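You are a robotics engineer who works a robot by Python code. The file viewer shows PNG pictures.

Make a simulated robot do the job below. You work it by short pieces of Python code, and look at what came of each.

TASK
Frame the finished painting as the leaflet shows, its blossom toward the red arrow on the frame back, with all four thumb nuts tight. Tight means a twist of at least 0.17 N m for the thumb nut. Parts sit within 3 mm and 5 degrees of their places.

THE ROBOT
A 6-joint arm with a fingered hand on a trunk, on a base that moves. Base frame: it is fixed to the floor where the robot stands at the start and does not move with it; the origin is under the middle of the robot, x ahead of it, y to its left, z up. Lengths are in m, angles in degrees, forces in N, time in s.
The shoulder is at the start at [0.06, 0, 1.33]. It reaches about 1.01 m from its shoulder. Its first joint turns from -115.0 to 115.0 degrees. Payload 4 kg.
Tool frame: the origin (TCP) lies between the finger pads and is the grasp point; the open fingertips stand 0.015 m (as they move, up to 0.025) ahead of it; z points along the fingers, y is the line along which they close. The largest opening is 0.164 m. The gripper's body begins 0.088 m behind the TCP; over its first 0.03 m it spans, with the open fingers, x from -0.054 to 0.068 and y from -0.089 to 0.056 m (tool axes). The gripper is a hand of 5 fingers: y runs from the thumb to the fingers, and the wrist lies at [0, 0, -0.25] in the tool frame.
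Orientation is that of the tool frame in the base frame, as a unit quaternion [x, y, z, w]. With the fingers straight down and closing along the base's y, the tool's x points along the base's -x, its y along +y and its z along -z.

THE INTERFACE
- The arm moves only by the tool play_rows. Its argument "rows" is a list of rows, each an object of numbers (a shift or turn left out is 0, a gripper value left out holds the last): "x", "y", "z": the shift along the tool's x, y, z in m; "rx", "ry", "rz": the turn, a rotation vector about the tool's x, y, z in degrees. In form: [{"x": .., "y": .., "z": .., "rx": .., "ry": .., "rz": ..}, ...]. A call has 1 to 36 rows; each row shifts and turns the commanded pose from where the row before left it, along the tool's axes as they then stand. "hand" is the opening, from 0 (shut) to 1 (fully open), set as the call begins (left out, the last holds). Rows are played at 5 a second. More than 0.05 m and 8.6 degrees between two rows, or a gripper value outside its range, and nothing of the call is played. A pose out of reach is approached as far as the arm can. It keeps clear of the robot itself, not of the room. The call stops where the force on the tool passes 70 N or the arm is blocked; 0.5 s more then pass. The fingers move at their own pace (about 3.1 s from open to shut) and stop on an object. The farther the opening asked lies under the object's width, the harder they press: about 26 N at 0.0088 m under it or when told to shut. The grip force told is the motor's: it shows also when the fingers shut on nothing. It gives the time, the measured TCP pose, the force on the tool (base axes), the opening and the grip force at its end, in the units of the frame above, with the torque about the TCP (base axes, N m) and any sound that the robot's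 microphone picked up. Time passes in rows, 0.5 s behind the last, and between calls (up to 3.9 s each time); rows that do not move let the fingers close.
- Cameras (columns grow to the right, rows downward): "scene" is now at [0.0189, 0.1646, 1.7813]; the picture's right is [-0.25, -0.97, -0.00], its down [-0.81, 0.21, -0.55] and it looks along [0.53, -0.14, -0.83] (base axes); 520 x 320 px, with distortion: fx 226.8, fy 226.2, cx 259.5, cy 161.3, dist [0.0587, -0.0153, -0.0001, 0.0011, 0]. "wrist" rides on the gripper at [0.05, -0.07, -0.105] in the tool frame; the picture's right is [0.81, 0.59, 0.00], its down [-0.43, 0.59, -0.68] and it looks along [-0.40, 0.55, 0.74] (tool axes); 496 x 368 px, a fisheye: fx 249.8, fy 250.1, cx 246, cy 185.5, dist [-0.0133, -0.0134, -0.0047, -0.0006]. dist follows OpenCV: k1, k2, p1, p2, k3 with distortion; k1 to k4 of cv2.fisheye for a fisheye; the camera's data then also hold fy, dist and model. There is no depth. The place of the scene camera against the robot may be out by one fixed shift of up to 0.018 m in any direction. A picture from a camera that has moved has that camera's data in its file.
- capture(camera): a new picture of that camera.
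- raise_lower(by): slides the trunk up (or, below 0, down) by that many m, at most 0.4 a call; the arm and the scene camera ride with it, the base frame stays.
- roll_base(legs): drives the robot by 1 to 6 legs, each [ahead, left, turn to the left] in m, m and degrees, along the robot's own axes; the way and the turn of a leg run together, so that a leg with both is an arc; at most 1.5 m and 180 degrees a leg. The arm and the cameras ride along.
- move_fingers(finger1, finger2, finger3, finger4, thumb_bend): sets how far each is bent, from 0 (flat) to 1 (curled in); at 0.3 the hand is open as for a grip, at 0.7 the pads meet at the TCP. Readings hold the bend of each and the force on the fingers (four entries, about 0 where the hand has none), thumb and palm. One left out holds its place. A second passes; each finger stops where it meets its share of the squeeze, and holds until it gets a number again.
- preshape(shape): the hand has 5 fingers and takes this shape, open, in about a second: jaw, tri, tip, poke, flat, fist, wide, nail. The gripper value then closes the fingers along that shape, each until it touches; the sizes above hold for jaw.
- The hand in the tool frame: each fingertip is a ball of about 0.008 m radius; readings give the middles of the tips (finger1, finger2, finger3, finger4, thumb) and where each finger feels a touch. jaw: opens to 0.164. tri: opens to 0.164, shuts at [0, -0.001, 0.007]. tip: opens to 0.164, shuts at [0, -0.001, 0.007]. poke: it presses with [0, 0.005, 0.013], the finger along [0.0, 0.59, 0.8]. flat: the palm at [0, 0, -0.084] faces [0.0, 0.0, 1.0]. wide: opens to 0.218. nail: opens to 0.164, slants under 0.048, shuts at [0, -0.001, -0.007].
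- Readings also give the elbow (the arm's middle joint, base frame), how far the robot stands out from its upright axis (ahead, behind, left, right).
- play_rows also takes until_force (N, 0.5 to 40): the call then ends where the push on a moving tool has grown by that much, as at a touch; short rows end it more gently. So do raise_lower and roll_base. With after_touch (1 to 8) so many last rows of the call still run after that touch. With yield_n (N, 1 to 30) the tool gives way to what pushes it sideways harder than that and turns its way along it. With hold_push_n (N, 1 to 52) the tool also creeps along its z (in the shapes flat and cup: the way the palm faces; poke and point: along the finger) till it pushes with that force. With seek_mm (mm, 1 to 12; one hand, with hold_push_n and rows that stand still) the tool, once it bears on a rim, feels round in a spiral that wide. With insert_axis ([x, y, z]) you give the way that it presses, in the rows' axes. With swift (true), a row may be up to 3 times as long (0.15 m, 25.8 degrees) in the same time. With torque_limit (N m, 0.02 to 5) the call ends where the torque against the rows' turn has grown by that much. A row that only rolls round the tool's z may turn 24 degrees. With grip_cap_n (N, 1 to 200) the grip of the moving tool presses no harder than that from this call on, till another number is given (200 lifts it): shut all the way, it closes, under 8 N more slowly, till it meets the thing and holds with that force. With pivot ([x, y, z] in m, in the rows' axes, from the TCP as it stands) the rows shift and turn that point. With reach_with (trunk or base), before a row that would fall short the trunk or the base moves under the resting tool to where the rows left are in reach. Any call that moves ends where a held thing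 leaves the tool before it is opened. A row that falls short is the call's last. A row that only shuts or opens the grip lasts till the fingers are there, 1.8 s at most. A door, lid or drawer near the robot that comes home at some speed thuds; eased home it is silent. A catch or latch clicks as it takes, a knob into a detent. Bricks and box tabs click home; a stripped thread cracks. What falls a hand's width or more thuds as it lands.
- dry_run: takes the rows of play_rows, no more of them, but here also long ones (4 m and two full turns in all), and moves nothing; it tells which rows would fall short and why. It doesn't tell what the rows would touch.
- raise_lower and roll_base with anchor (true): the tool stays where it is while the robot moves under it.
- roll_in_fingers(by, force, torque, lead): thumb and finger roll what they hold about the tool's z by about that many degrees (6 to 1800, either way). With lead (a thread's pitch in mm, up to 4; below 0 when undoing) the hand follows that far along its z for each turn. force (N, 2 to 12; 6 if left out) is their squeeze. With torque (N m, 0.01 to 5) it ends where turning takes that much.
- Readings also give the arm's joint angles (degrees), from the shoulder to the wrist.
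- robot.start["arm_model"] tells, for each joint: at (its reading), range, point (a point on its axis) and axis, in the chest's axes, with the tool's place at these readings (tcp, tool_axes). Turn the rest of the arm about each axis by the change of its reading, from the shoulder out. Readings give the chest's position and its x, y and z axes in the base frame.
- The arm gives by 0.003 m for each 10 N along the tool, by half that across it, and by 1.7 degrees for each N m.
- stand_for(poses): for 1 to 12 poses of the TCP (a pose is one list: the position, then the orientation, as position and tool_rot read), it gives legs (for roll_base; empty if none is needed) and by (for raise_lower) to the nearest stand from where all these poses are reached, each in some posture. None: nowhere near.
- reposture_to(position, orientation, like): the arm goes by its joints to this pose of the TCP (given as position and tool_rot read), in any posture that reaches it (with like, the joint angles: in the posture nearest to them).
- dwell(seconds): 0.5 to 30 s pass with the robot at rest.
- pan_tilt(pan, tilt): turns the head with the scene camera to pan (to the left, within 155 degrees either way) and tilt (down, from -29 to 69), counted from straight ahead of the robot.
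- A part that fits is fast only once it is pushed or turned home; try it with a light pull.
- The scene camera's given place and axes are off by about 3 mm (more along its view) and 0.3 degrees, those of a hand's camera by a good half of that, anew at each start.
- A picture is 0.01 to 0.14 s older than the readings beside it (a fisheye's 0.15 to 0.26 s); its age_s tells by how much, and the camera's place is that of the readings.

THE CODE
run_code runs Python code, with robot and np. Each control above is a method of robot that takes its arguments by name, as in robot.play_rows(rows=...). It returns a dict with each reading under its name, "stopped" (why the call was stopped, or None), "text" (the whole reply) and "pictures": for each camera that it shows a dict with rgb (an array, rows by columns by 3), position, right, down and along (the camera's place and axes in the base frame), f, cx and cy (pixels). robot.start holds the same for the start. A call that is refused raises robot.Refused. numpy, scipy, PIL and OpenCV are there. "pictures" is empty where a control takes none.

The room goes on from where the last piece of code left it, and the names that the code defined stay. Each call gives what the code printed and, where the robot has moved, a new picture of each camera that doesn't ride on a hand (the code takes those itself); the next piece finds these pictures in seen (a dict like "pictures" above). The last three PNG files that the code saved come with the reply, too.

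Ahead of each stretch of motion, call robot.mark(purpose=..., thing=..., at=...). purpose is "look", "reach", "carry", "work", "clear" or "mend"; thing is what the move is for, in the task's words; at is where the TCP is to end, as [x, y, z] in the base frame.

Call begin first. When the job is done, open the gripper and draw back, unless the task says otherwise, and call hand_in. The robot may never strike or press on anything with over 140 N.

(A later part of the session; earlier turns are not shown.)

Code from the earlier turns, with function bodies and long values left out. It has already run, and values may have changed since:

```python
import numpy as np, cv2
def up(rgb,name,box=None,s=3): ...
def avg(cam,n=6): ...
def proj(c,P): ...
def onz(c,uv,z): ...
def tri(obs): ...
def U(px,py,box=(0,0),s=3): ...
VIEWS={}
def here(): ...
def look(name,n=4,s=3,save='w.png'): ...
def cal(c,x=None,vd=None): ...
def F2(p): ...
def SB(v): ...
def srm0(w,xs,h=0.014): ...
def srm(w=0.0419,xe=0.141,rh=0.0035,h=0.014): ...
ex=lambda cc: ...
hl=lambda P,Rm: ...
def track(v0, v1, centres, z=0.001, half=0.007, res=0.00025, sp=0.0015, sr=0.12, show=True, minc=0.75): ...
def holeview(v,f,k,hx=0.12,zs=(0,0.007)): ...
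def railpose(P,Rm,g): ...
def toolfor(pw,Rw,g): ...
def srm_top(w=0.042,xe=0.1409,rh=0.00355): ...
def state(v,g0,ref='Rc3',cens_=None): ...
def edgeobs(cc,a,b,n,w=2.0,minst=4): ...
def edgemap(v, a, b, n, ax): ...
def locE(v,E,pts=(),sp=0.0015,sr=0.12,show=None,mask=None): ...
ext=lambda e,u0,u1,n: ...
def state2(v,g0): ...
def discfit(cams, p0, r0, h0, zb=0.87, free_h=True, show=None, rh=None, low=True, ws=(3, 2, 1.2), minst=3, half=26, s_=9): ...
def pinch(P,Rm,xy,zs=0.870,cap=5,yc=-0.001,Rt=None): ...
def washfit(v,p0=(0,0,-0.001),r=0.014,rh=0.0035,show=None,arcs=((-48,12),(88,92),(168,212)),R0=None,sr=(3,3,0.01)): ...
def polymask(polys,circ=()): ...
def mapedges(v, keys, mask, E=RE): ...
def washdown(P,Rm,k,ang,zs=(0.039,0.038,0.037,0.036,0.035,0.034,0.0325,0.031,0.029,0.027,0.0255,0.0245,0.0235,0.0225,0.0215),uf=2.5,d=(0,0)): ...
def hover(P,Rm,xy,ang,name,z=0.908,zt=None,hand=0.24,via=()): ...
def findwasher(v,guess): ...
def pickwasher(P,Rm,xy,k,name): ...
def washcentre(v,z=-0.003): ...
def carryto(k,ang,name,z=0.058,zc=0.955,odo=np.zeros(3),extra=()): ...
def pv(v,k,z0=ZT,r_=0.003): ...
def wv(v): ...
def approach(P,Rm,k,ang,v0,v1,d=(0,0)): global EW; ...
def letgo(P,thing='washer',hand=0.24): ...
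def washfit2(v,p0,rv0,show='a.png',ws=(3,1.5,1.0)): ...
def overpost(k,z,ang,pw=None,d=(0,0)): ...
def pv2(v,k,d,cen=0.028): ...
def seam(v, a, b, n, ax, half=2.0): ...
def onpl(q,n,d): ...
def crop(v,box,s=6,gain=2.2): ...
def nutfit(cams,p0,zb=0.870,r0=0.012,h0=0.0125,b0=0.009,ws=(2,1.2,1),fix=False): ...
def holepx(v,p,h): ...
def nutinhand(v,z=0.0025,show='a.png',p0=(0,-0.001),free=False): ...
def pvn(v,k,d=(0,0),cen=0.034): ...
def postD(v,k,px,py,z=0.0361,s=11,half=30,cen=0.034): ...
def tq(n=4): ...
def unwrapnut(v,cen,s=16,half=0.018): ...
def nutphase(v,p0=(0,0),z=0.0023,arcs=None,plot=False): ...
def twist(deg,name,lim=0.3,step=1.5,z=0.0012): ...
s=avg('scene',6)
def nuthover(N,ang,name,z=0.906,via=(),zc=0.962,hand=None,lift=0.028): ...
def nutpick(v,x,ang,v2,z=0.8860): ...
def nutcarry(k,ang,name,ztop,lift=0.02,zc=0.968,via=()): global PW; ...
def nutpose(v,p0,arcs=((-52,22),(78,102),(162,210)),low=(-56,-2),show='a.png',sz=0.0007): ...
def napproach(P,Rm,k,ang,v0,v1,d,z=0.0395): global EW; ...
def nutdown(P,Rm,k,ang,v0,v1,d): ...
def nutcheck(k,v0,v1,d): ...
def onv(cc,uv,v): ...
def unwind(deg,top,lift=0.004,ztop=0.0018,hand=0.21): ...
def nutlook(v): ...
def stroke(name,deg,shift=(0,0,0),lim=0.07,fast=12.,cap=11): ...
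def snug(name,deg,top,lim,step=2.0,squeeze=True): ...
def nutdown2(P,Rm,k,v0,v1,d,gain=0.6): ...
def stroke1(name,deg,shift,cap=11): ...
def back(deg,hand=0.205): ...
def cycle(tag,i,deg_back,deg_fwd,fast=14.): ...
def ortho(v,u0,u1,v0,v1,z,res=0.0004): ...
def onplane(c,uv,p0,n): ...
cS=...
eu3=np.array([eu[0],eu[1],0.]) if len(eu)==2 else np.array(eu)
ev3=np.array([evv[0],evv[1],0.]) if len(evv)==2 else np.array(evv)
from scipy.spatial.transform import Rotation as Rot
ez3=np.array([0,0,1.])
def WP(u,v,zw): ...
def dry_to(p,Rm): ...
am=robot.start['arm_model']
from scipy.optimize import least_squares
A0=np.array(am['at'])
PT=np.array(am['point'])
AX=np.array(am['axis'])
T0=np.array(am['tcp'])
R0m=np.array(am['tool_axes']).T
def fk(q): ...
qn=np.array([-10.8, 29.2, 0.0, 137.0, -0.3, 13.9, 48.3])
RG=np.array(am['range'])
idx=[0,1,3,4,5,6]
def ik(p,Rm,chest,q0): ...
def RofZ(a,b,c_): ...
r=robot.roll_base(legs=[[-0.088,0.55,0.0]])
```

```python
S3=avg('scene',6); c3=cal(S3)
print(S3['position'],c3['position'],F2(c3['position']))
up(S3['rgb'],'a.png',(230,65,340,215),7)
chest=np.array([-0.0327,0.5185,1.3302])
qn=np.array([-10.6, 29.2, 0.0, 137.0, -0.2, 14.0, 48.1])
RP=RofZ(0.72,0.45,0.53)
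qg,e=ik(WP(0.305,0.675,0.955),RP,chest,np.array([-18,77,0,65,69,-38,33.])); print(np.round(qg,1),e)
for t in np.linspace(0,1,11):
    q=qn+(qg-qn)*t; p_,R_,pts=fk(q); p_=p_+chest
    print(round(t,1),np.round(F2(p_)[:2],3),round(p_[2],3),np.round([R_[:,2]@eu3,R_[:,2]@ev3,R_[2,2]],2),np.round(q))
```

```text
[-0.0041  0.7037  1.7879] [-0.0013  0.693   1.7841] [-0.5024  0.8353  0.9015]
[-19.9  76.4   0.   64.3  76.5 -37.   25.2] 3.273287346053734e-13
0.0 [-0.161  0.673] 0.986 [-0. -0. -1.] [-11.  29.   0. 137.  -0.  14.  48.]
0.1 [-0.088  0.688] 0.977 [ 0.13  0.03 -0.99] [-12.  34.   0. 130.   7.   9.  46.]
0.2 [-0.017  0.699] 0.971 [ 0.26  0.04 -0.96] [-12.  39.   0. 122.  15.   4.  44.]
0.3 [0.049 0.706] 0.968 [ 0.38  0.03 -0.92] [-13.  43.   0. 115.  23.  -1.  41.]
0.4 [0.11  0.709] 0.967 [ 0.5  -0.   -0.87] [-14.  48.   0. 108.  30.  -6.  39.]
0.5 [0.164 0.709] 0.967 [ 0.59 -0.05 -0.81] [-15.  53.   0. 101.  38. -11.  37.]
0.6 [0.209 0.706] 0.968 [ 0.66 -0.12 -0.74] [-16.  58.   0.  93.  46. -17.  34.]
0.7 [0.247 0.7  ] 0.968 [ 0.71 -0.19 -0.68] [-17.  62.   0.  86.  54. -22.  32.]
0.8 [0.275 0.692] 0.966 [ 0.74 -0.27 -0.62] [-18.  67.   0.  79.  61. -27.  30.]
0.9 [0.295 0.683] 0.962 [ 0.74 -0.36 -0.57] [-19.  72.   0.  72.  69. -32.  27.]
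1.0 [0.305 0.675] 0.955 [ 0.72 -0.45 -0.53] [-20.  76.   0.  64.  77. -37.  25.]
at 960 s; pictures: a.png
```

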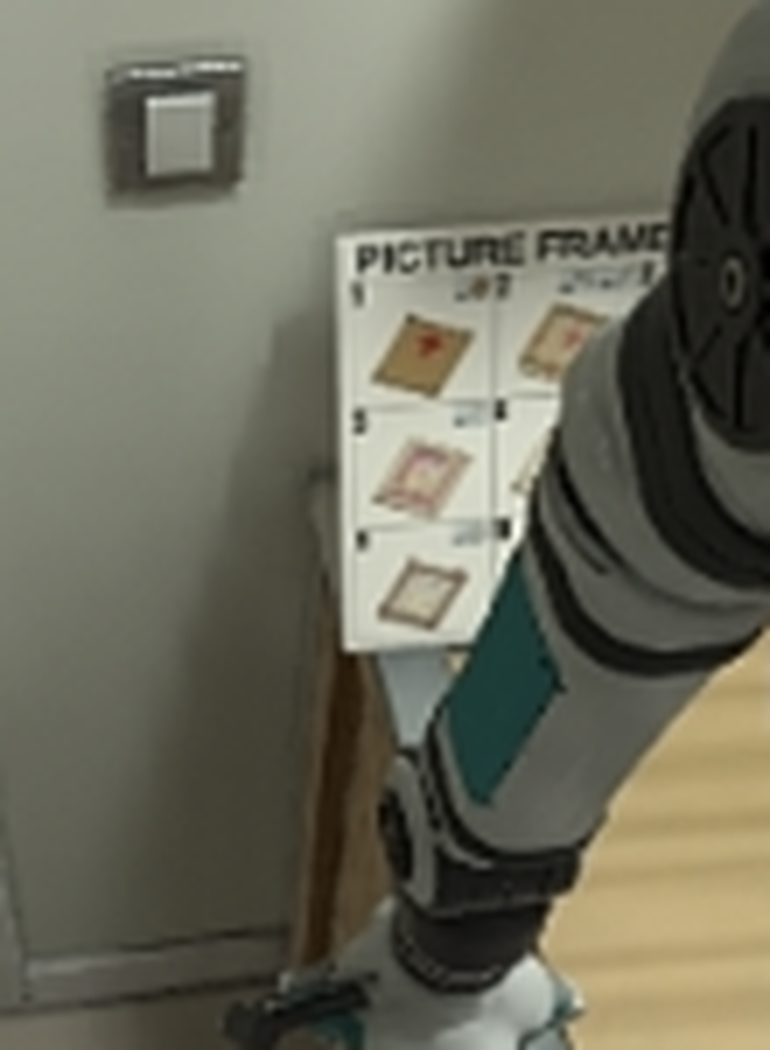

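```python
box3=(230,65)
for nm,a_,b_ in [('TL',(103,285),(337,237)),('BL',(348,736),(345,650))]:
    o=tri([(cS,U(a_[0],a_[1],(75,70),7)),(c3,U(b_[0],b_[1],box3,7))])
    P=o[0] if isinstance(o,tuple) else o
    print(nm,np.round(F2(P),4),np.round(P,3),o[1] if isinstance(o,tuple) else '')
print('back corner',np.round(F2(onz(c3,U(310,490,box3,7),0.86)),3))
def sm(t): t=np.clip(t,0,1); return t*t*(3-2*t)
N=22
def qpath(t):
    q=qn+(qg-qn)*t
    q[4]=qn[4]+(qg[4]-qn[4])*sm((t-0.38)/0.62)
    q[6]=(qn[4]+qn[6])+((qg[4]+qg[6])-(qn[4]+qn[6]))*t-q[4]
    q[5]=qn[5]+(qg[5]-qn[5])*(1-(1-t)**1.4)
    return q
POS=[]
for k in range(1,N+1):
    t=0.5*(k/N)+0.5*sm(k/N)
    q=qpath(t); p_,R_,_=fk(q); p_=p_+chest; POS.append((p_,R_))
    print(k,np.round(F2(p_)[:2],3),round(p_[2],3),np.round([R_[:,2]@eu3,R_[:,2]@ev3,R_[2,2]],2),np.round(q))
def torows(POS,st=None):
    p0,R0=st if st is not None else here(); rows=[]
    for p_,R_ in POS:
        d=R0.T@(p_-p0); rv=Rot.from_matrix(R0.T@R_).as_rotvec(degrees=True)
        rows.append(dict(x=float(d[0]),y=float(d[1]),z=float(d[2]),rx=float(rv[0]),ry=float(rv[1]),rz=float(rv[2]))); p0,R0=p_,R_
    return rows
print(here())
rows=torows(POS)
print(max(np.linalg.norm([r_['x'],r_['y'],r_['z']]) for r_ in rows),max(np.linalg.norm([r_['rx'],r_['ry'],r_['rz']]) for r_ in rows))
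print(robot.dry_run(rows=rows)['text'])
```

```text
TL [0.3777 0.6182 0.2424] [0.901 0.604 1.125] [0.0001, 0.0001]
BL [ 0.2268  0.6249 -0.017 ] [0.751 0.589 0.866] [0.0011, 0.0011]
back corner [ 0.404  0.618 -0.023]
1 [-0.139  0.675] 0.984 [ 0.04  0.   -1.  ] [-11.  30.   0. 135.  -0.  12.  49.]
2 [-0.114  0.678] 0.981 [ 0.09  0.   -1.  ] [-11.  32.   0. 133.  -0.  10.  51.]
3 [-0.085  0.682] 0.978 [ 0.15  0.01 -0.99] [-11.  34.   0. 130.  -0.   7.  53.]
4 [-0.053  0.687] 0.977 [ 0.22  0.01 -0.98] [-12.  36.   0. 127.  -0.   5.  55.]
5 [-0.018  0.693] 0.975 [ 0.29  0.02 -0.96] [-12.  38.   0. 124.  -0.   2.  58.]
6 [0.017 0.699] 0.975 [ 0.36  0.03 -0.93] [-13.  40.   0. 120.  -0.  -1.  60.]
7 [0.053 0.707] 0.976 [ 0.43  0.04 -0.9 ] [-13.  42.   0. 117.  -0.  -5.  63.]
8 [0.089 0.715] 0.978 [ 0.5   0.05 -0.86] [-14.  45.   0. 113.  -0.  -8.  66.]
9 [0.124 0.724] 0.981 [ 0.57  0.06 -0.82] [-14.  47.   0. 109.  -0. -11.  69.]
10 [0.158 0.731] 0.985 [ 0.63  0.06 -0.77] [-15.  50.   0. 105.   2. -15.  70.]
11 [0.19  0.734] 0.989 [ 0.69  0.05 -0.72] [-15.  53.   0. 101.   7. -18.  67.]
12 [0.219 0.731] 0.993 [ 0.75  0.01 -0.67] [-16.  55.   0.  97.  15. -21.  63.]
13 [0.243 0.723] 0.996 [ 0.78 -0.05 -0.62] [-16.  58.   0.  92.  24. -23.  57.]
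14 [0.261 0.711] 0.996 [ 0.8  -0.13 -0.58] [-17.  61.   0.  88.  34. -26.  50.]
15 [0.274 0.698] 0.993 [ 0.8  -0.21 -0.56] [-17.  63.   0.  85.  44. -28.  43.]
16 [0.282 0.687] 0.987 [ 0.79 -0.28 -0.55] [-18.  66.   0.  81.  53. -31.  36.]
17 [0.286 0.678] 0.98 [ 0.76 -0.34 -0.55] [-18.  68.   0.  77.  61. -32.  31.]
18 [0.289 0.672] 0.973 [ 0.74 -0.39 -0.55] [-19.  70.   0.  74.  67. -34.  27.]
19 [0.292 0.67 ] 0.966 [ 0.73 -0.42 -0.55] [-19.  72.   0.  71.  72. -35.  25.]
20 [0.296 0.67 ] 0.961 [ 0.72 -0.44 -0.54] [-19.  74.   0.  68.  75. -36.  24.]
21 [0.3   0.672] 0.957 [ 0.71 -0.45 -0.54] [-20.  75.   0.  66.  76. -37.  24.]
22 [0.305 0.675] 0.955 [ 0.72 -0.45 -0.53] [-20.  76.   0.  64.  77. -37.  25.]
(array([0.3631, 0.5798, 0.9849]), array([[ 0.6094,  0.7928, -0.0029],
       [ 0.7928, -0.6094, -0.0028],
       [-0.004 , -0.0006, -1.    ]]))
0.03692037942240648 5.332332113305126
every row is in reach
fingertips at the last pose, as now bent (base frame): [[0.811, 0.672, 0.989], [0.8, 0.643, 0.989], [0.78, 0.64, 0.964], [0.781, 0.667, 0.948], [0.825, 0.649, 0.951]]
at 960 s; pictures: scene
```

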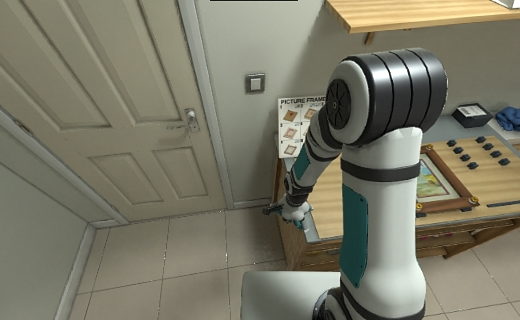

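```python
qg,e=ik(WP(0.312,0.668,0.955),RP,chest,qg)
POS=[]
for k in range(1,N+1):
    t=0.5*(k/N)+0.5*sm(k/N)
    q=qpath(t); p_,R_,_=fk(q); POS.append((p_+chest,R_))
rows=torows(POS)
d=robot.dry_run(rows=rows)['text']; print(d)
if d.startswith('every row'):
    robot.mark(purpose='mend',thing='leaflet stand, pushed aside earlier',at=[float(x) for x in POS[-1][0]])
    r=robot.play_rows(rows=rows); print(r['text']); print(F2(np.array(r['position'])))
    w=look('stand_left')
```

```text
every row is in reach
fingertips at the last pose, as now bent (base frame): [[0.819, 0.666, 0.989], [0.808, 0.637, 0.989], [0.788, 0.634, 0.964], [0.789, 0.661, 0.948], [0.833, 0.643, 0.951]]
clock: 964.9
position: [0.8281, 0.6456, 0.9543]
tool_rot: [0.874, -0.041, 0.452, 0.172]
ft_force: [0.0, -0.1, 0.3]
ft_torque: [0.02, -0.04, 0.03]
width: 0.0001
gripper_force: 0.1
shape: poke
bend: [0.76, 0.75, 0.75, 0.75, 0.82]
finger forces: [0.1, 0.0, 0.1, 0.1, 0.1, 0.0]
fingertips: [[0.0269, -0.0084, -0.0321], [0.0165, 0.0204, -0.0313], [-0.0163, 0.0219, -0.032], [-0.0259, -0.0079, -0.0316], [-0.0002, -0.0012, 0.0072]]
joint angles: [-19.4, 76.3, 0.0, 64.1, 76.4, -36.3, 24.9]
elbow: [0.3568, 0.634, 1.3763]
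joints allow a turn about the tool's z of: [140.0, -190.0]
trunk travel left (down, up): [-0.858, 0.132]
robot x, y, heading: [-0.0332, 0.5187, -0.5]
stands out: [0.882, 0.346, 0.308, 0.308]
chest position: [-0.0305, 0.5202, 1.329]
chest axes: [[1.0, -0.0032, -0.0023], [0.0032, 1.0, -0.0018], [0.0023, 0.0018, 1.0]]
head pan, tilt: [0.0, 51.9]
[0.3116 0.6694 0.0717]
at 965 s; pictures: scene, w.png
```

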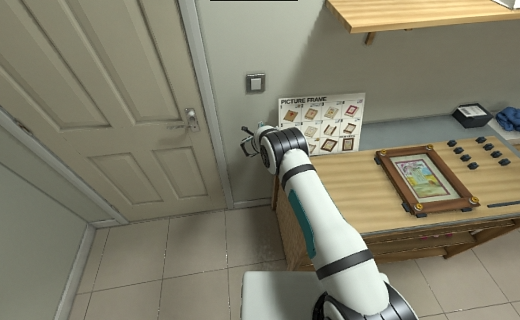

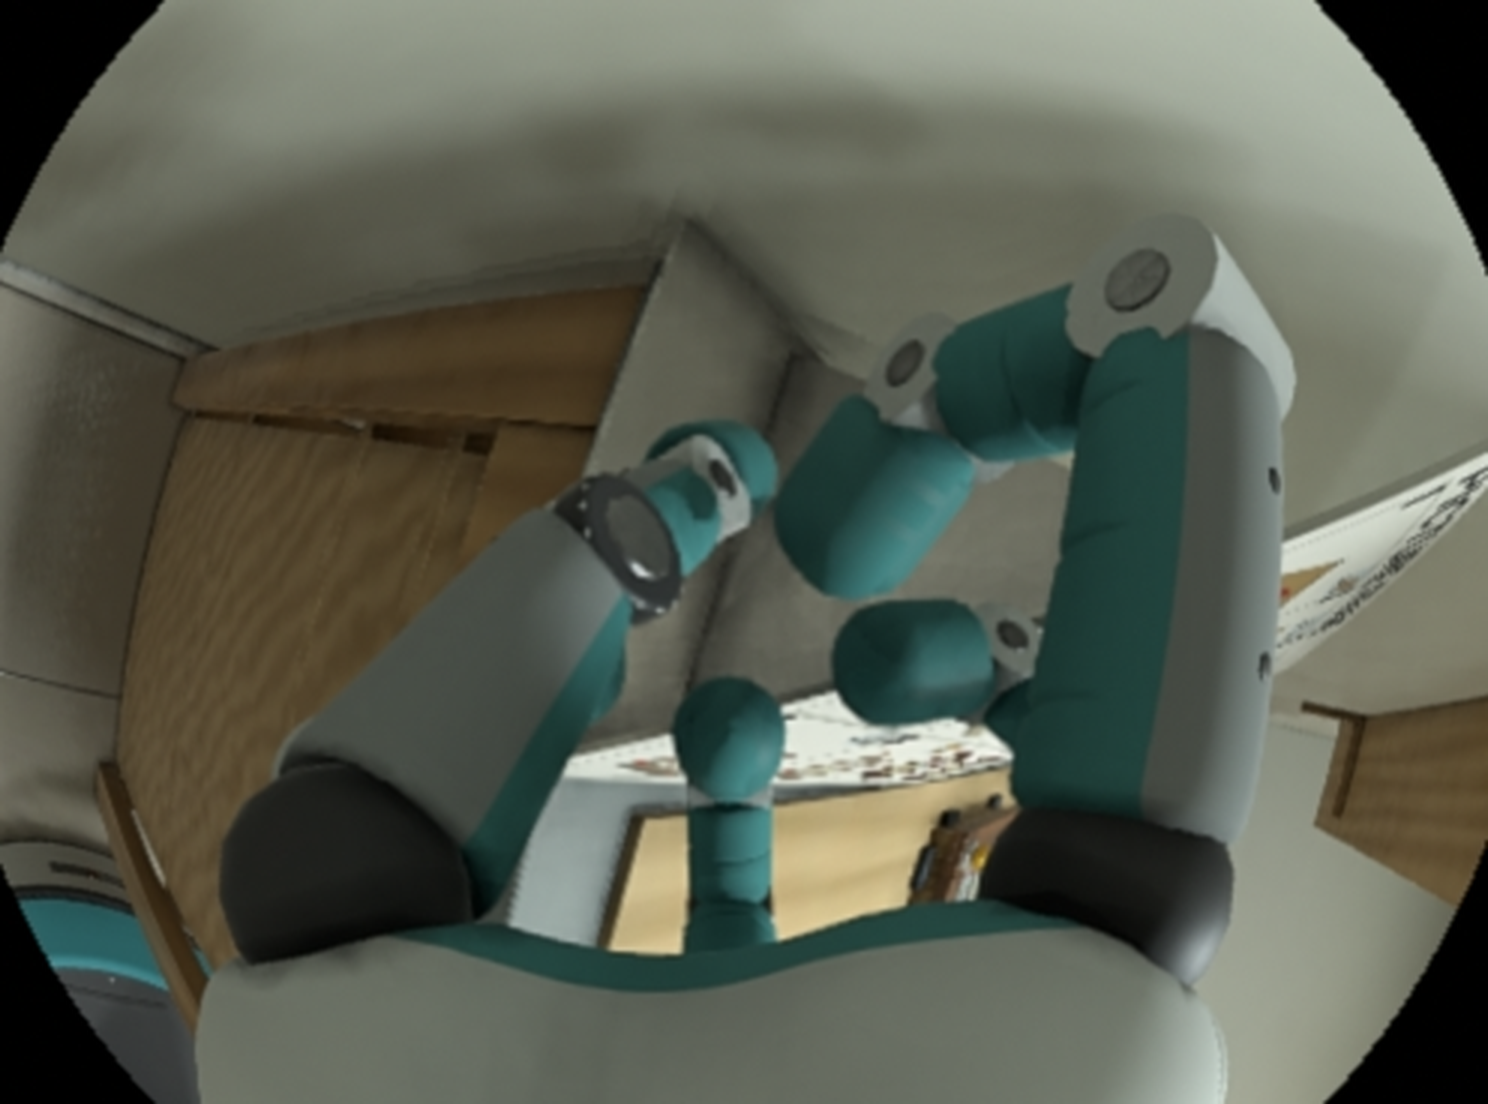

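```python
print(type(w), list(w.keys()) if isinstance(w,dict) else len(w))
cw=w if isinstance(w,dict) else VIEWS['stand_left']
try: cwc=cal(cw)
except Exception as e: print(e); cwc=cw
for nm,pt in [('corner',(690,220)),('edge',(585,470)),('panel back',(797,352)),('panel front',(690,690)),('board corner',(637,817)),('board edge',(608,945)),('bench edge',(512,920))]:
    for z in (0.86,0.866):
        print(nm,z,np.round(F2(onz(cwc,U(pt[0],pt[1],(0,0),3),z)),4))
nf=np.array([0.864*eu3-0.504*ez3])[0]; pf=WP(0.2268,0.6249,0.866)
for pt in [(570,768),(670,742),(790,712),(830,695),(1283,548),(1480,455)]:
    print(pt,np.round(F2(onplane(cwc,U(pt[0],pt[1],(0,0),3),pf,nf)),4))
up(cw['rgb'],'a.png',(170,60,370,280),5)
```

```text
<class 'dict'> ['position', 'right', 'down', 'along', 'f', 'cx', 'cy', 'fy', 'dist', 'model', 'age_s', 'rgb', 'tips', 'read']
corner 0.86 [ 0.4228  0.6113 -0.0226]
corner 0.866 [ 0.4182  0.6171 -0.0166]
edge 0.86 [ 0.3246  0.6192 -0.0226]
edge 0.866 [ 0.3234  0.6246 -0.0166]
panel back 0.86 [ 0.4121  0.5241 -0.0226]
panel back 0.866 [ 0.4079  0.5328 -0.0166]
panel front 0.86 [ 0.2615  0.5311 -0.0226]
panel front 0.866 [ 0.2625  0.5396 -0.0166]
board corner 0.86 [ 0.2069  0.5423 -0.0226]
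board corner 0.866 [ 0.2097  0.5504 -0.0166]
board edge 0.86 [ 0.1457  0.538  -0.0226]
board edge 0.866 [ 0.1507  0.5462 -0.0166]
bench edge 0.86 [ 0.1673  0.5977 -0.0226]
bench edge 0.866 [ 0.1715  0.6039 -0.0166]
(570, 768) [ 0.234   0.6076 -0.0043]
(670, 742) [0.2552 0.6108 0.032 ]
(790, 712) [0.2736 0.6082 0.0636]
(830, 695) [0.2811 0.6157 0.0765]
(1283, 548) [0.3375 0.605  0.1732]
(1480, 455) [0.3696 0.6079 0.2283]
at 965 s; pictures: a.png
```

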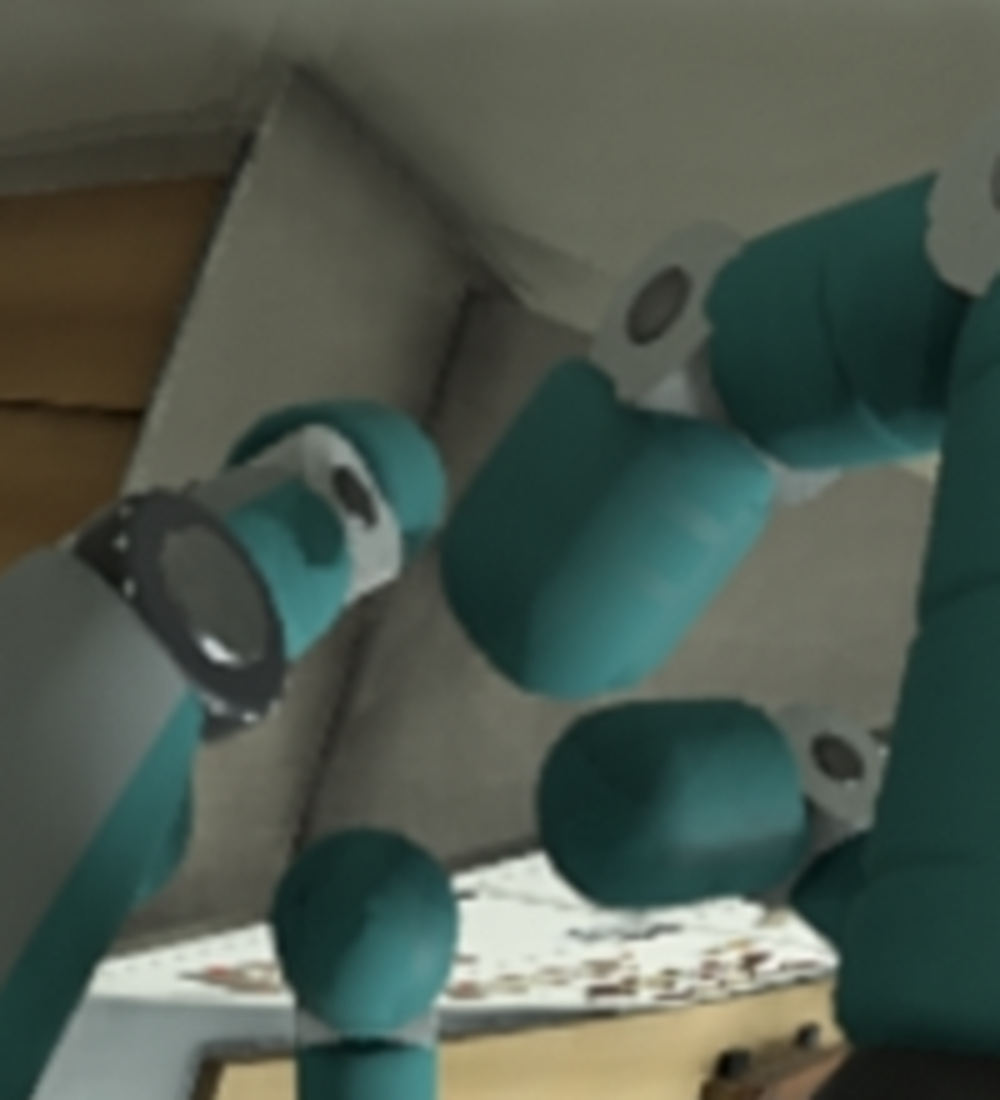

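```python
S4=avg('scene',6); c4=cal(S4)
up(S4['rgb'],'a.png',(265,80,385,170),9)
cs0=cal(s)
for nm,pt in [('TL',(190,270)),('TR',(912,98)),('BR',(1043,525)),('BL',(435,717))]:
    P=onplane(cs0,U(pt[0],pt[1],(75,70),7),WP(0.218,0.4,0.866),nf); uv=proj(c4,P)
    print('orig',nm,np.round(F2(P),4),np.round((np.array(uv).ravel()[:2]+0.5-np.array([265,80]))*9))
for nm,pt in [('TL',(103,285)),('TR',(848,124)),('BR',(982,553)),('BL',(348,736))]:
    P=onplane(cS,U(pt[0],pt[1],(75,70),7),WP(0.218,0.4,0.866),nf); uv=proj(c4,P)
    print('now',nm,np.round(F2(P),4),np.round((np.array(uv).ravel()[:2]+0.5-np.array([265,80]))*9))
```

```text
orig TL [0.3704 0.5728 0.2446] [211. 167.]
orig TR [0.3699 0.1558 0.2438] [978.  92.]
orig BR [ 0.2185  0.1543 -0.0157] [919. 623.]
orig BL [ 0.2183  0.5715 -0.016 ] [225. 703.]
now TL [0.3717 0.6157 0.2469] [130. 169.]
now TR [0.367  0.1988 0.2388] [899. 111.]
now BR [ 0.2152  0.2019 -0.0214] [839. 643.]
now BL [ 0.221   0.6224 -0.0115] [139. 705.]
at 965 s; pictures: a.png
```

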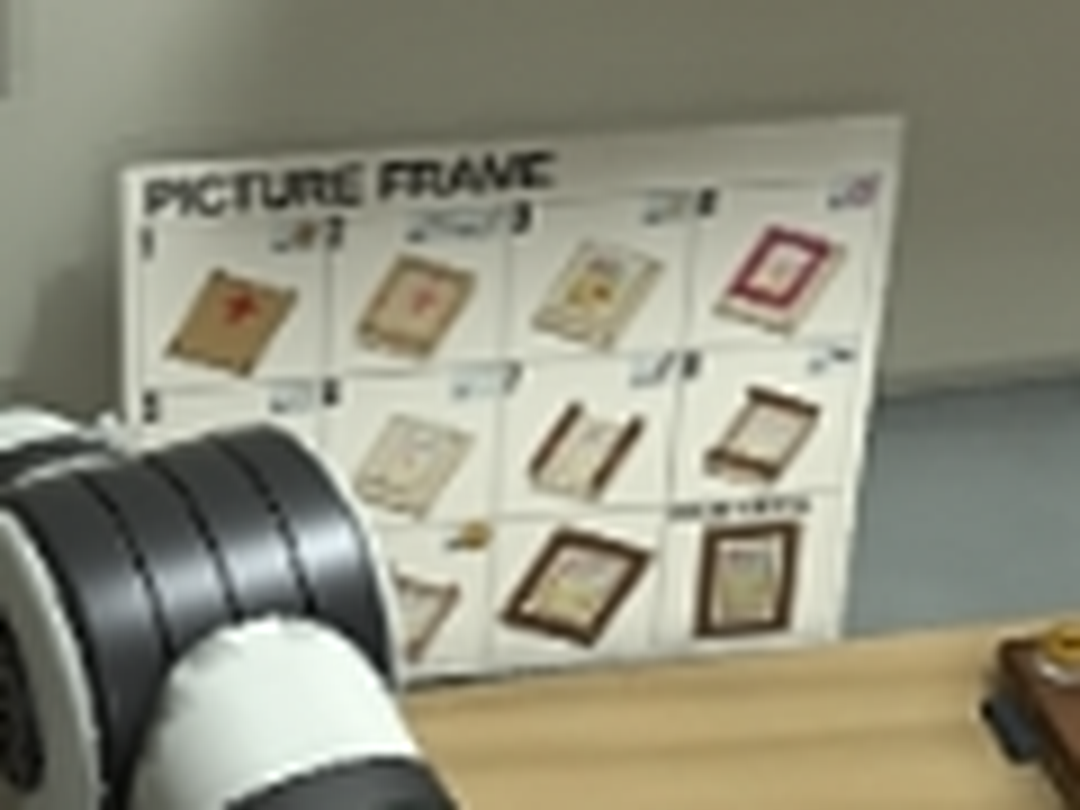

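```python
p0,R0=here(); print(F2(p0),p0)
robot.mark(purpose='mend',thing='leaflet stand: slide it back to its place',at=[float(x) for x in WP(0.330,0.612,0.942)])
POS=[(WP(0.321,0.670,0.948),RP),(WP(0.330,0.668,0.942),RP)]+[(WP(0.330,v,0.942),RP) for v in np.linspace(0.661,0.612,8)]
rows=torows(POS)
d=robot.dry_run(rows=rows)['text']; print(d)
if d.startswith('every row'):
    r=robot.play_rows(rows=rows,until_force=10); print(r['text']); print(F2(np.array(r['position'])))
    S5=avg('scene',6); up(S5['rgb'],'a.png',(265,80,385,170),9)
    w=look('stand_left2')
```

```text
[0.3108 0.6694 0.0727] [0.8273 0.6456 0.9553]
every row is in reach
fingertips at the last pose, as now bent (base frame): [[0.846, 0.611, 0.977], [0.834, 0.583, 0.976], [0.815, 0.58, 0.951], [0.816, 0.607, 0.935], [0.859, 0.588, 0.938]]
clock: 968.5
position: [0.8541, 0.5907, 0.9415]
tool_rot: [0.874, -0.041, 0.451, 0.175]
ft_force: [-0.1, 0.3, 0.9]
ft_torque: [-0.01, -0.01, -0.01]
width: 0.0001
gripper_force: 0.0
shape: poke
bend: [0.76, 0.76, 0.75, 0.75, 0.82]
finger forces: [0.1, 0.2, 0.1, 0.0, 0.0, 0.1]
fingertips: [[0.0269, -0.0084, -0.0321], [0.0149, 0.0225, -0.032], [-0.0163, 0.0219, -0.032], [-0.0259, -0.0079, -0.0316], [-0.0002, -0.0012, 0.0072]]
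joint angles: [-14.2, 79.8, 0.0, 58.9, 73.4, -32.8, 23.5]
elbow: [0.371, 0.6047, 1.3557]
joints allow a turn about the tool's z of: [150.0, -190.0]
trunk travel left (down, up): [-0.858, 0.132]
robot x, y, heading: [-0.0332, 0.5187, -0.5]
stands out: [0.909, 0.346, 0.308, 0.308]
chest position: [-0.0305, 0.5198, 1.3289]
chest axes: [[1.0, -0.0033, -0.0024], [0.0033, 1.0, -0.0015], [0.0024, 0.0015, 1.0]]
head pan, tilt: [0.0, 51.9]
[0.3294 0.6113 0.0589]
at 969 s; pictures: scene, a.png, w.png
```

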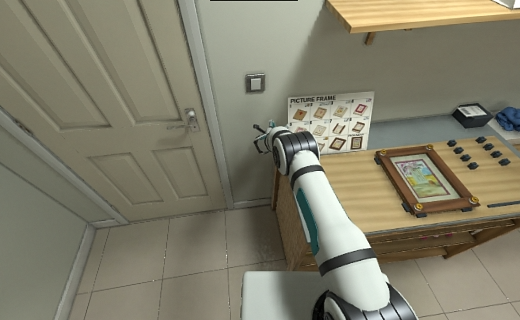

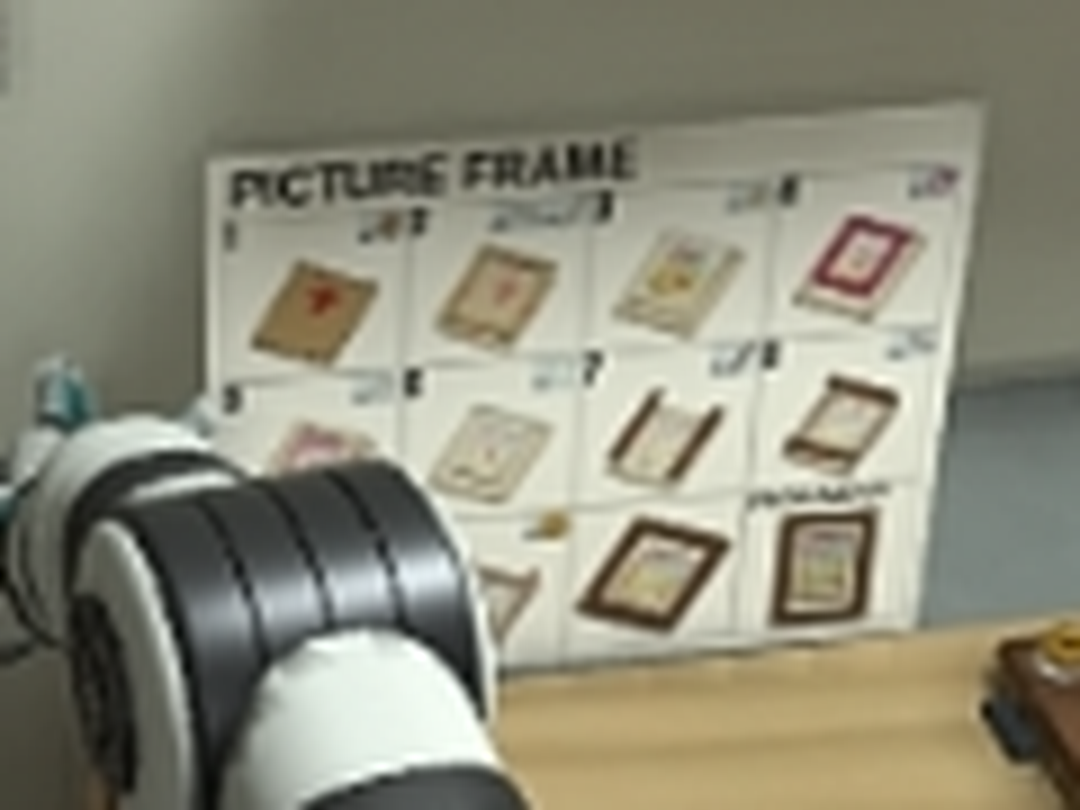

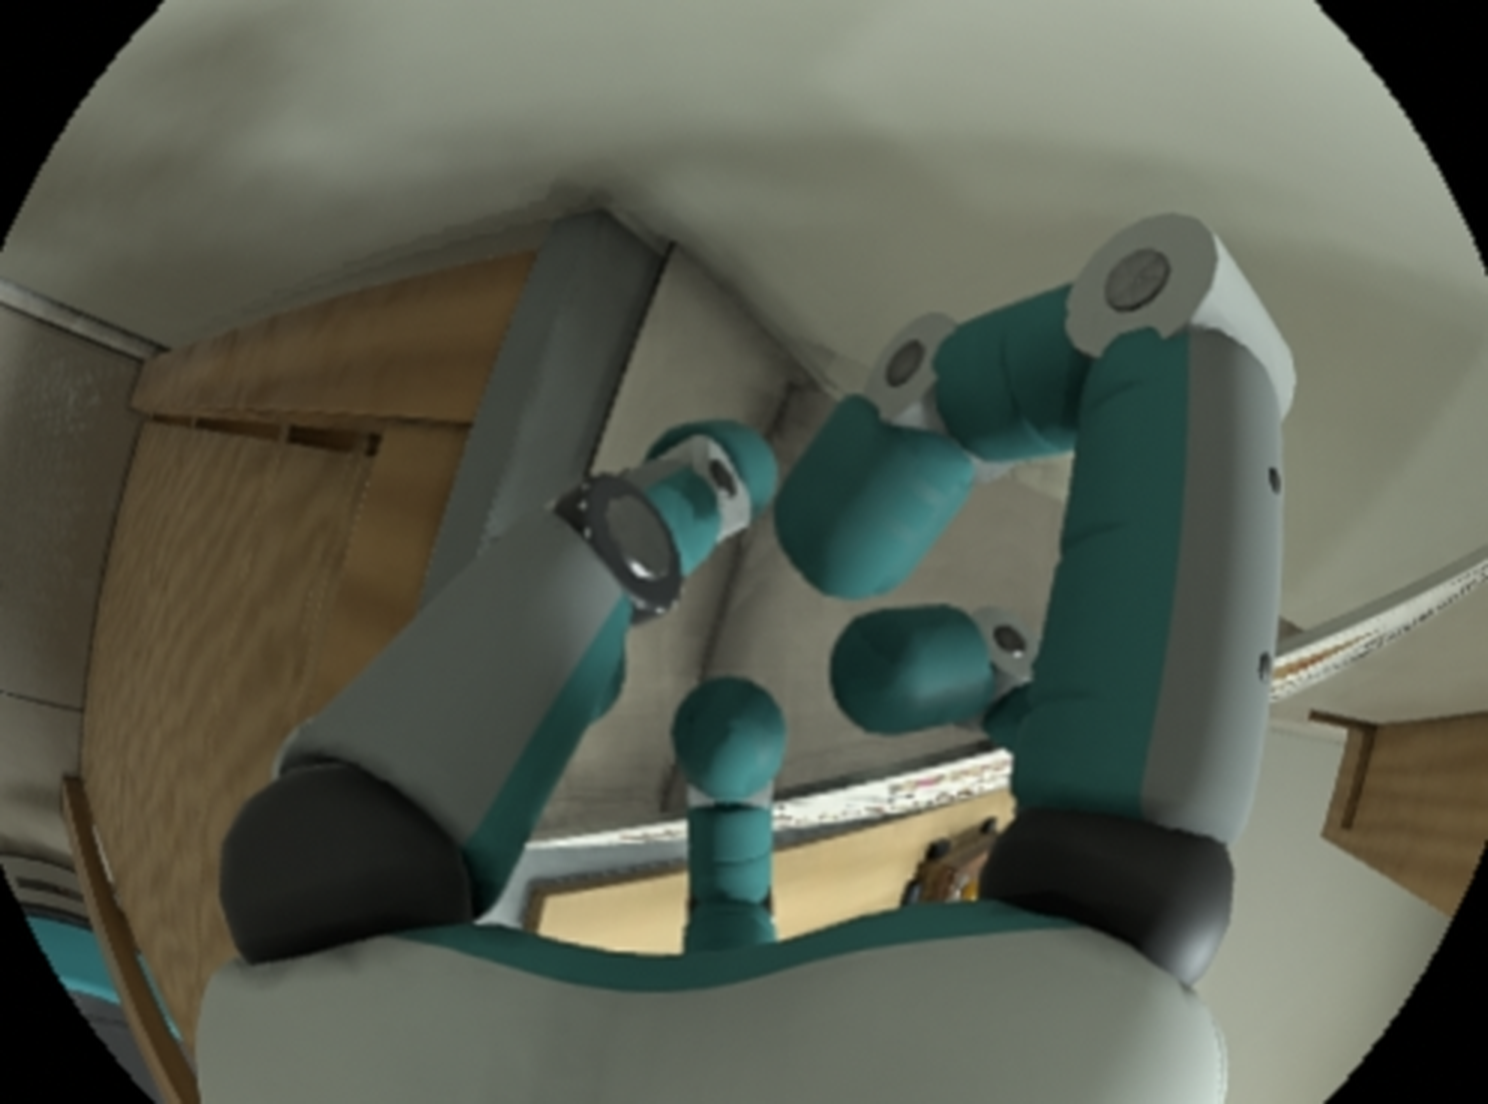

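```python
robot.mark(purpose='clear',thing='leaflet stand',at=[float(x) for x in WP(0.13,0.72,1.02)])
pts=[(0.329,0.622,0.942),(0.326,0.642,0.944),(0.318,0.665,0.948),(0.300,0.688,0.956),(0.272,0.704,0.968),(0.238,0.713,0.982),(0.203,0.718,0.995),(0.170,0.72,1.007),(0.145,0.72,1.015),(0.13,0.72,1.02)]
POS=[(WP(*p_),RP) for p_ in pts]
rows=torows(POS)
d=robot.dry_run(rows=rows)['text']; print(d)
if d.startswith('every row'):
    r=robot.play_rows(rows=rows); print(r['stopped'],r['ft_force'],r['joint angles'] if 'joint angles' in r else '',F2(np.array(r['position'])))
    if r['stopped'] is None:
        r=robot.preshape(shape='jaw'); print(r['text'])
    S6=avg('scene',10); up(S6['rgb'],'a.png',(265,80,520,240),5)
    up(S6['rgb'],'b.png',(365,135,490,225),9)
```

```text
every row is in reach
fingertips at the last pose, as now bent (base frame): [[0.633, 0.689, 1.054], [0.619, 0.66, 1.053], [0.601, 0.658, 1.028], [0.602, 0.685, 1.012], [0.646, 0.667, 1.015]]
None [0.3, -0.3, -0.8] [-29.6, 52.0, 0.0, 107.8, 66.0, -47.9, 50.1] [0.1285 0.7199 0.1355]
clock: 971.9
position: [0.6399, 0.669, 1.0181]
tool_rot: [0.873, -0.04, 0.455, 0.173]
ft_force: [-0.2, 0.4, 0.0]
ft_torque: [-0.02, 0.02, 0.02]
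width: 0.1623
gripper_force: 0.0
shape: jaw
bend: [0.31, 0.31, 0.31, 0.31, 0.31]
finger forces: [0.0, 0.0, 0.0, 0.0, 0.0, 0.0]
fingertips: [[0.0827, -0.0265, 0.0067], [0.0522, 0.072, 0.0072], [-0.052, 0.0715, 0.0073], [-0.0842, -0.0267, 0.0067], [0.0006, -0.0889, 0.0084]]
joint angles: [-29.6, 52.0, 0.0, 107.7, 66.2, -47.9, 50.0]
elbow: [0.2933, 0.6631, 1.5168]
trunk travel left (down, up): [-0.858, 0.132]
robot x, y, heading: [-0.0332, 0.5187, -0.5]
stands out: [0.745, 0.346, 0.308, 0.308]
chest position: [-0.0322, 0.5205, 1.3302]
chest axes: [[1.0, -0.0032, -0.0016], [0.0032, 1.0, -0.0019], [0.0016, 0.0019, 1.0]]
head pan, tilt: [0.0, 51.9]
at 972 s; pictures: scene, a.png, b.png
```

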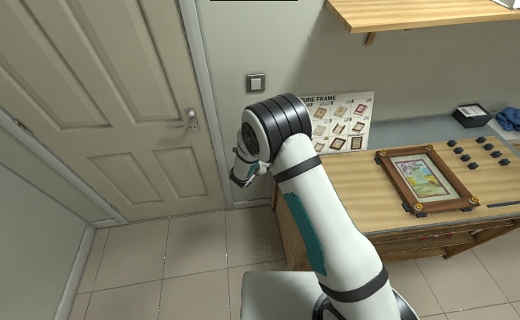

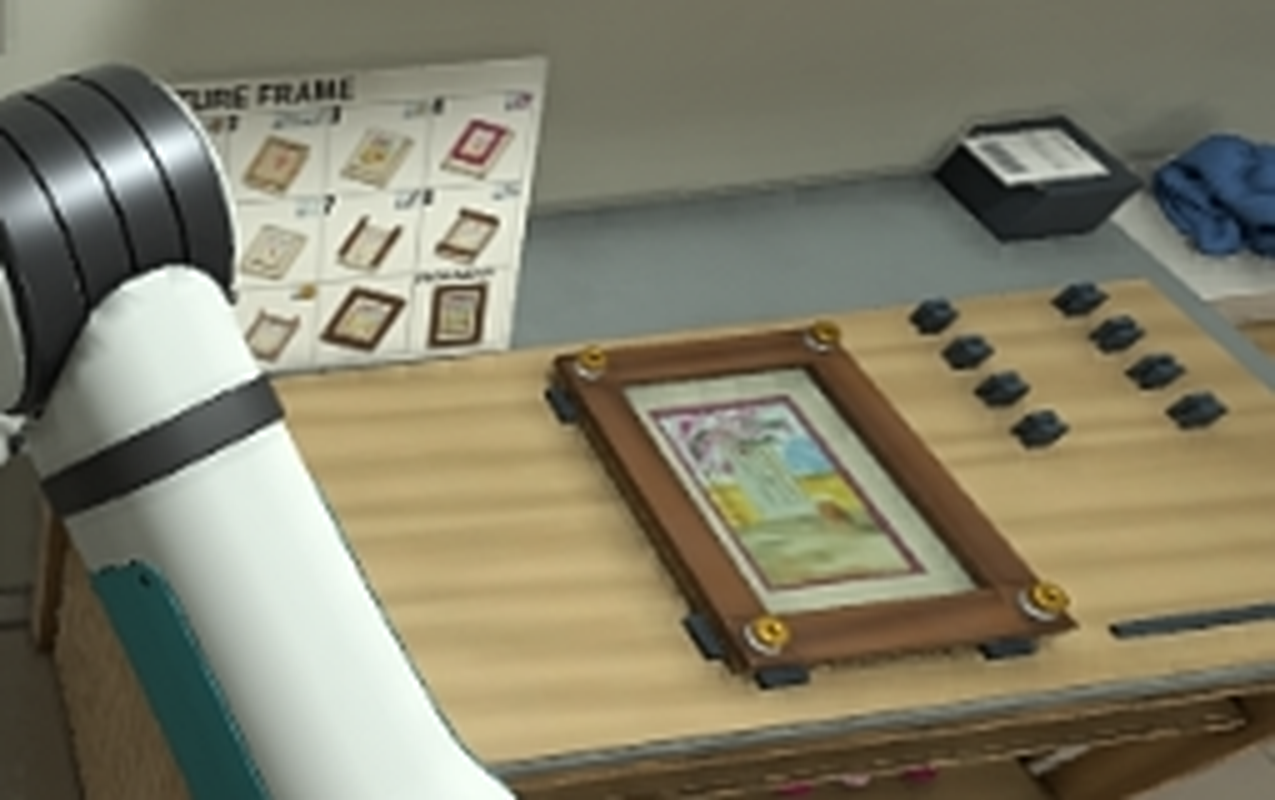

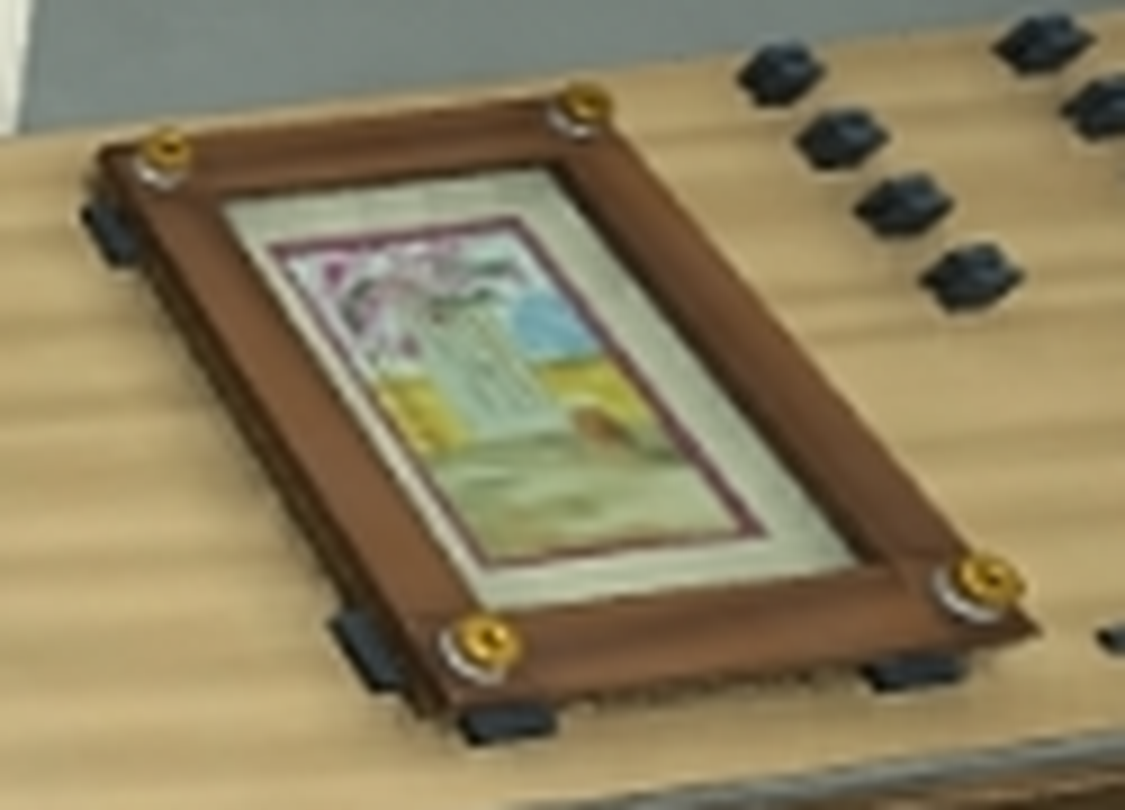

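```python
import cv2
from PIL import Image
c0=dict(robot.start['pictures']['scene'])
for k_ in ('fy','dist','model'):
    c0.setdefault(k_,S6[k_])
c0c=cal(c0); c6=cal(S6)
def warp(c,fn,W,H):
    g=np.array([[fn(i,j) for i in range(0,W+1,10)] for j in range(0,H+1,10)])
    uv=np.array([[np.array(proj(c,P)).ravel()[:2] for P in row] for row in g],dtype=np.float32)
    from scipy.ndimage import map_coordinates
    jj,ii=np.mgrid[0:H,0:W]/10.
    mx=map_coordinates(uv[...,0],[jj,ii],order=1).astype(np.float32); my=map_coordinates(uv[...,1],[jj,ii],order=1).astype(np.float32)
    return cv2.remap(np.clip(np.asarray(c['rgb']),0,255).astype(np.uint8),mx,my,cv2.INTER_CUBIC)
c0c['rgb']=c0['rgb']; c6['rgb']=S6['rgb']
f1=lambda i,j: WP(0.5-j/800,0.7-i/800,0.885)
a=warp(c0c,f1,1200,600); b=warp(c6,f1,1200,600)
Image.fromarray(np.vstack([a,b])).save('a.png')
f2=lambda i,j: WP(0.218+0.583*(0.3-j/1500),0.68-i/1500,0.866+0.3-j/1500)
a=warp(c0c,f2,900,480); b=warp(c6,f2,900,480)
Image.fromarray(np.vstack([a,b])).save('b.png')
```

```text
at 972 s; pictures: a.png, b.png
```

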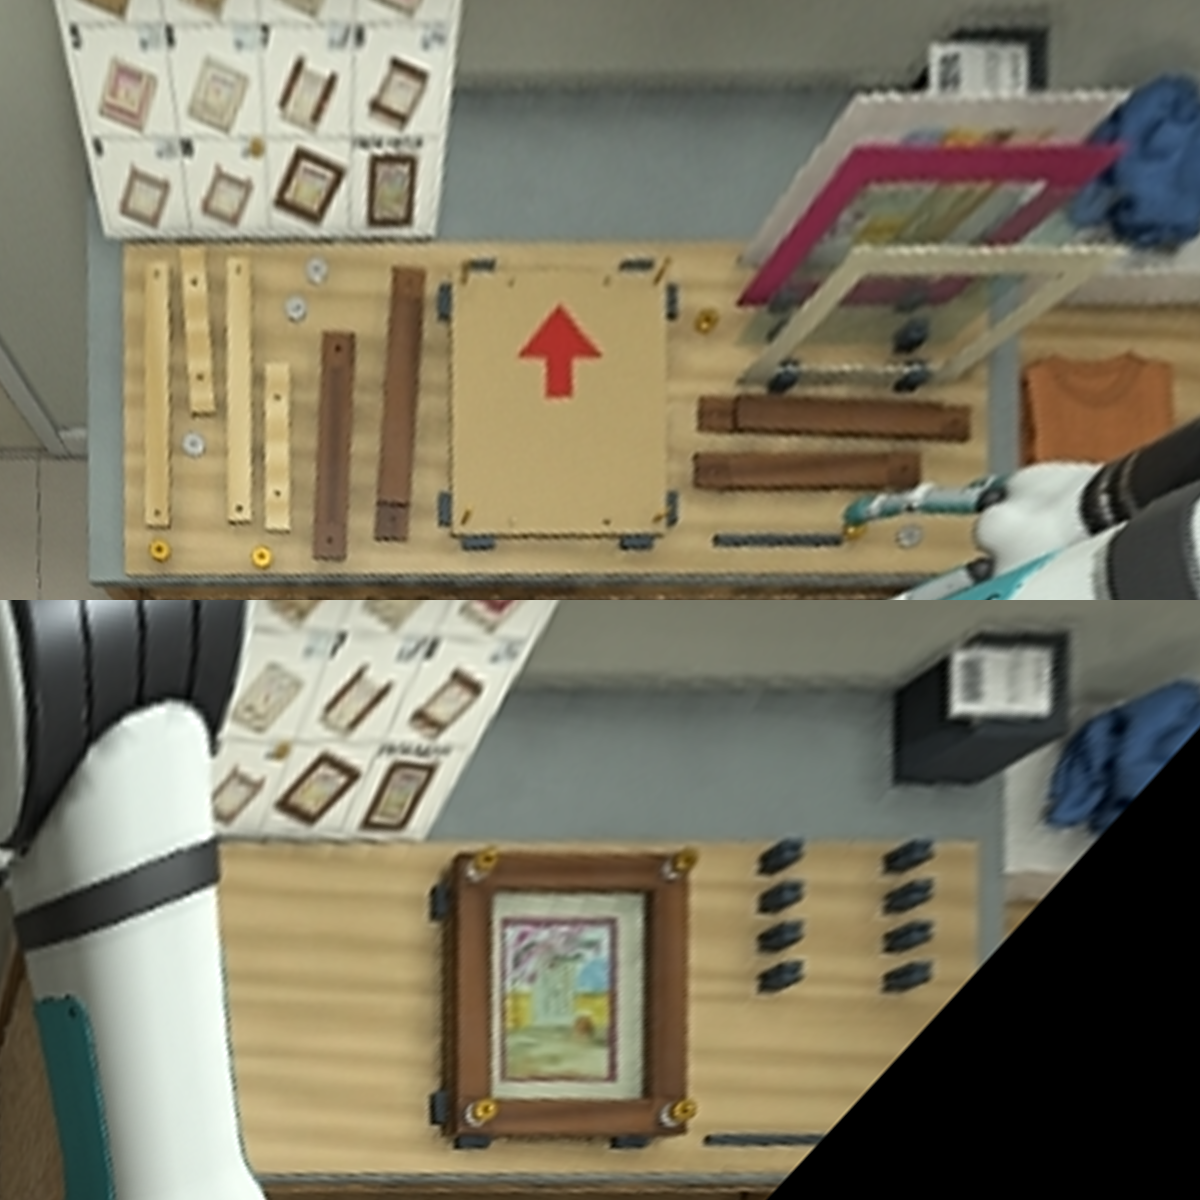

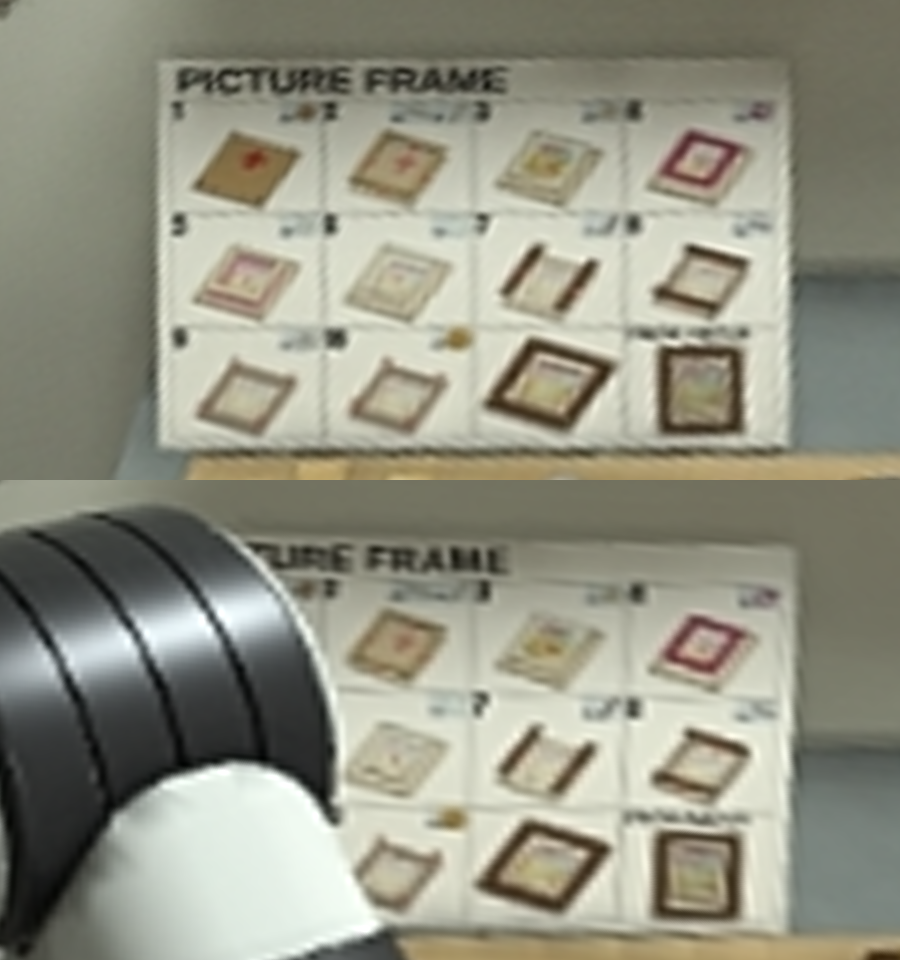

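Request:
hand_in()

```text
Handed in.
```

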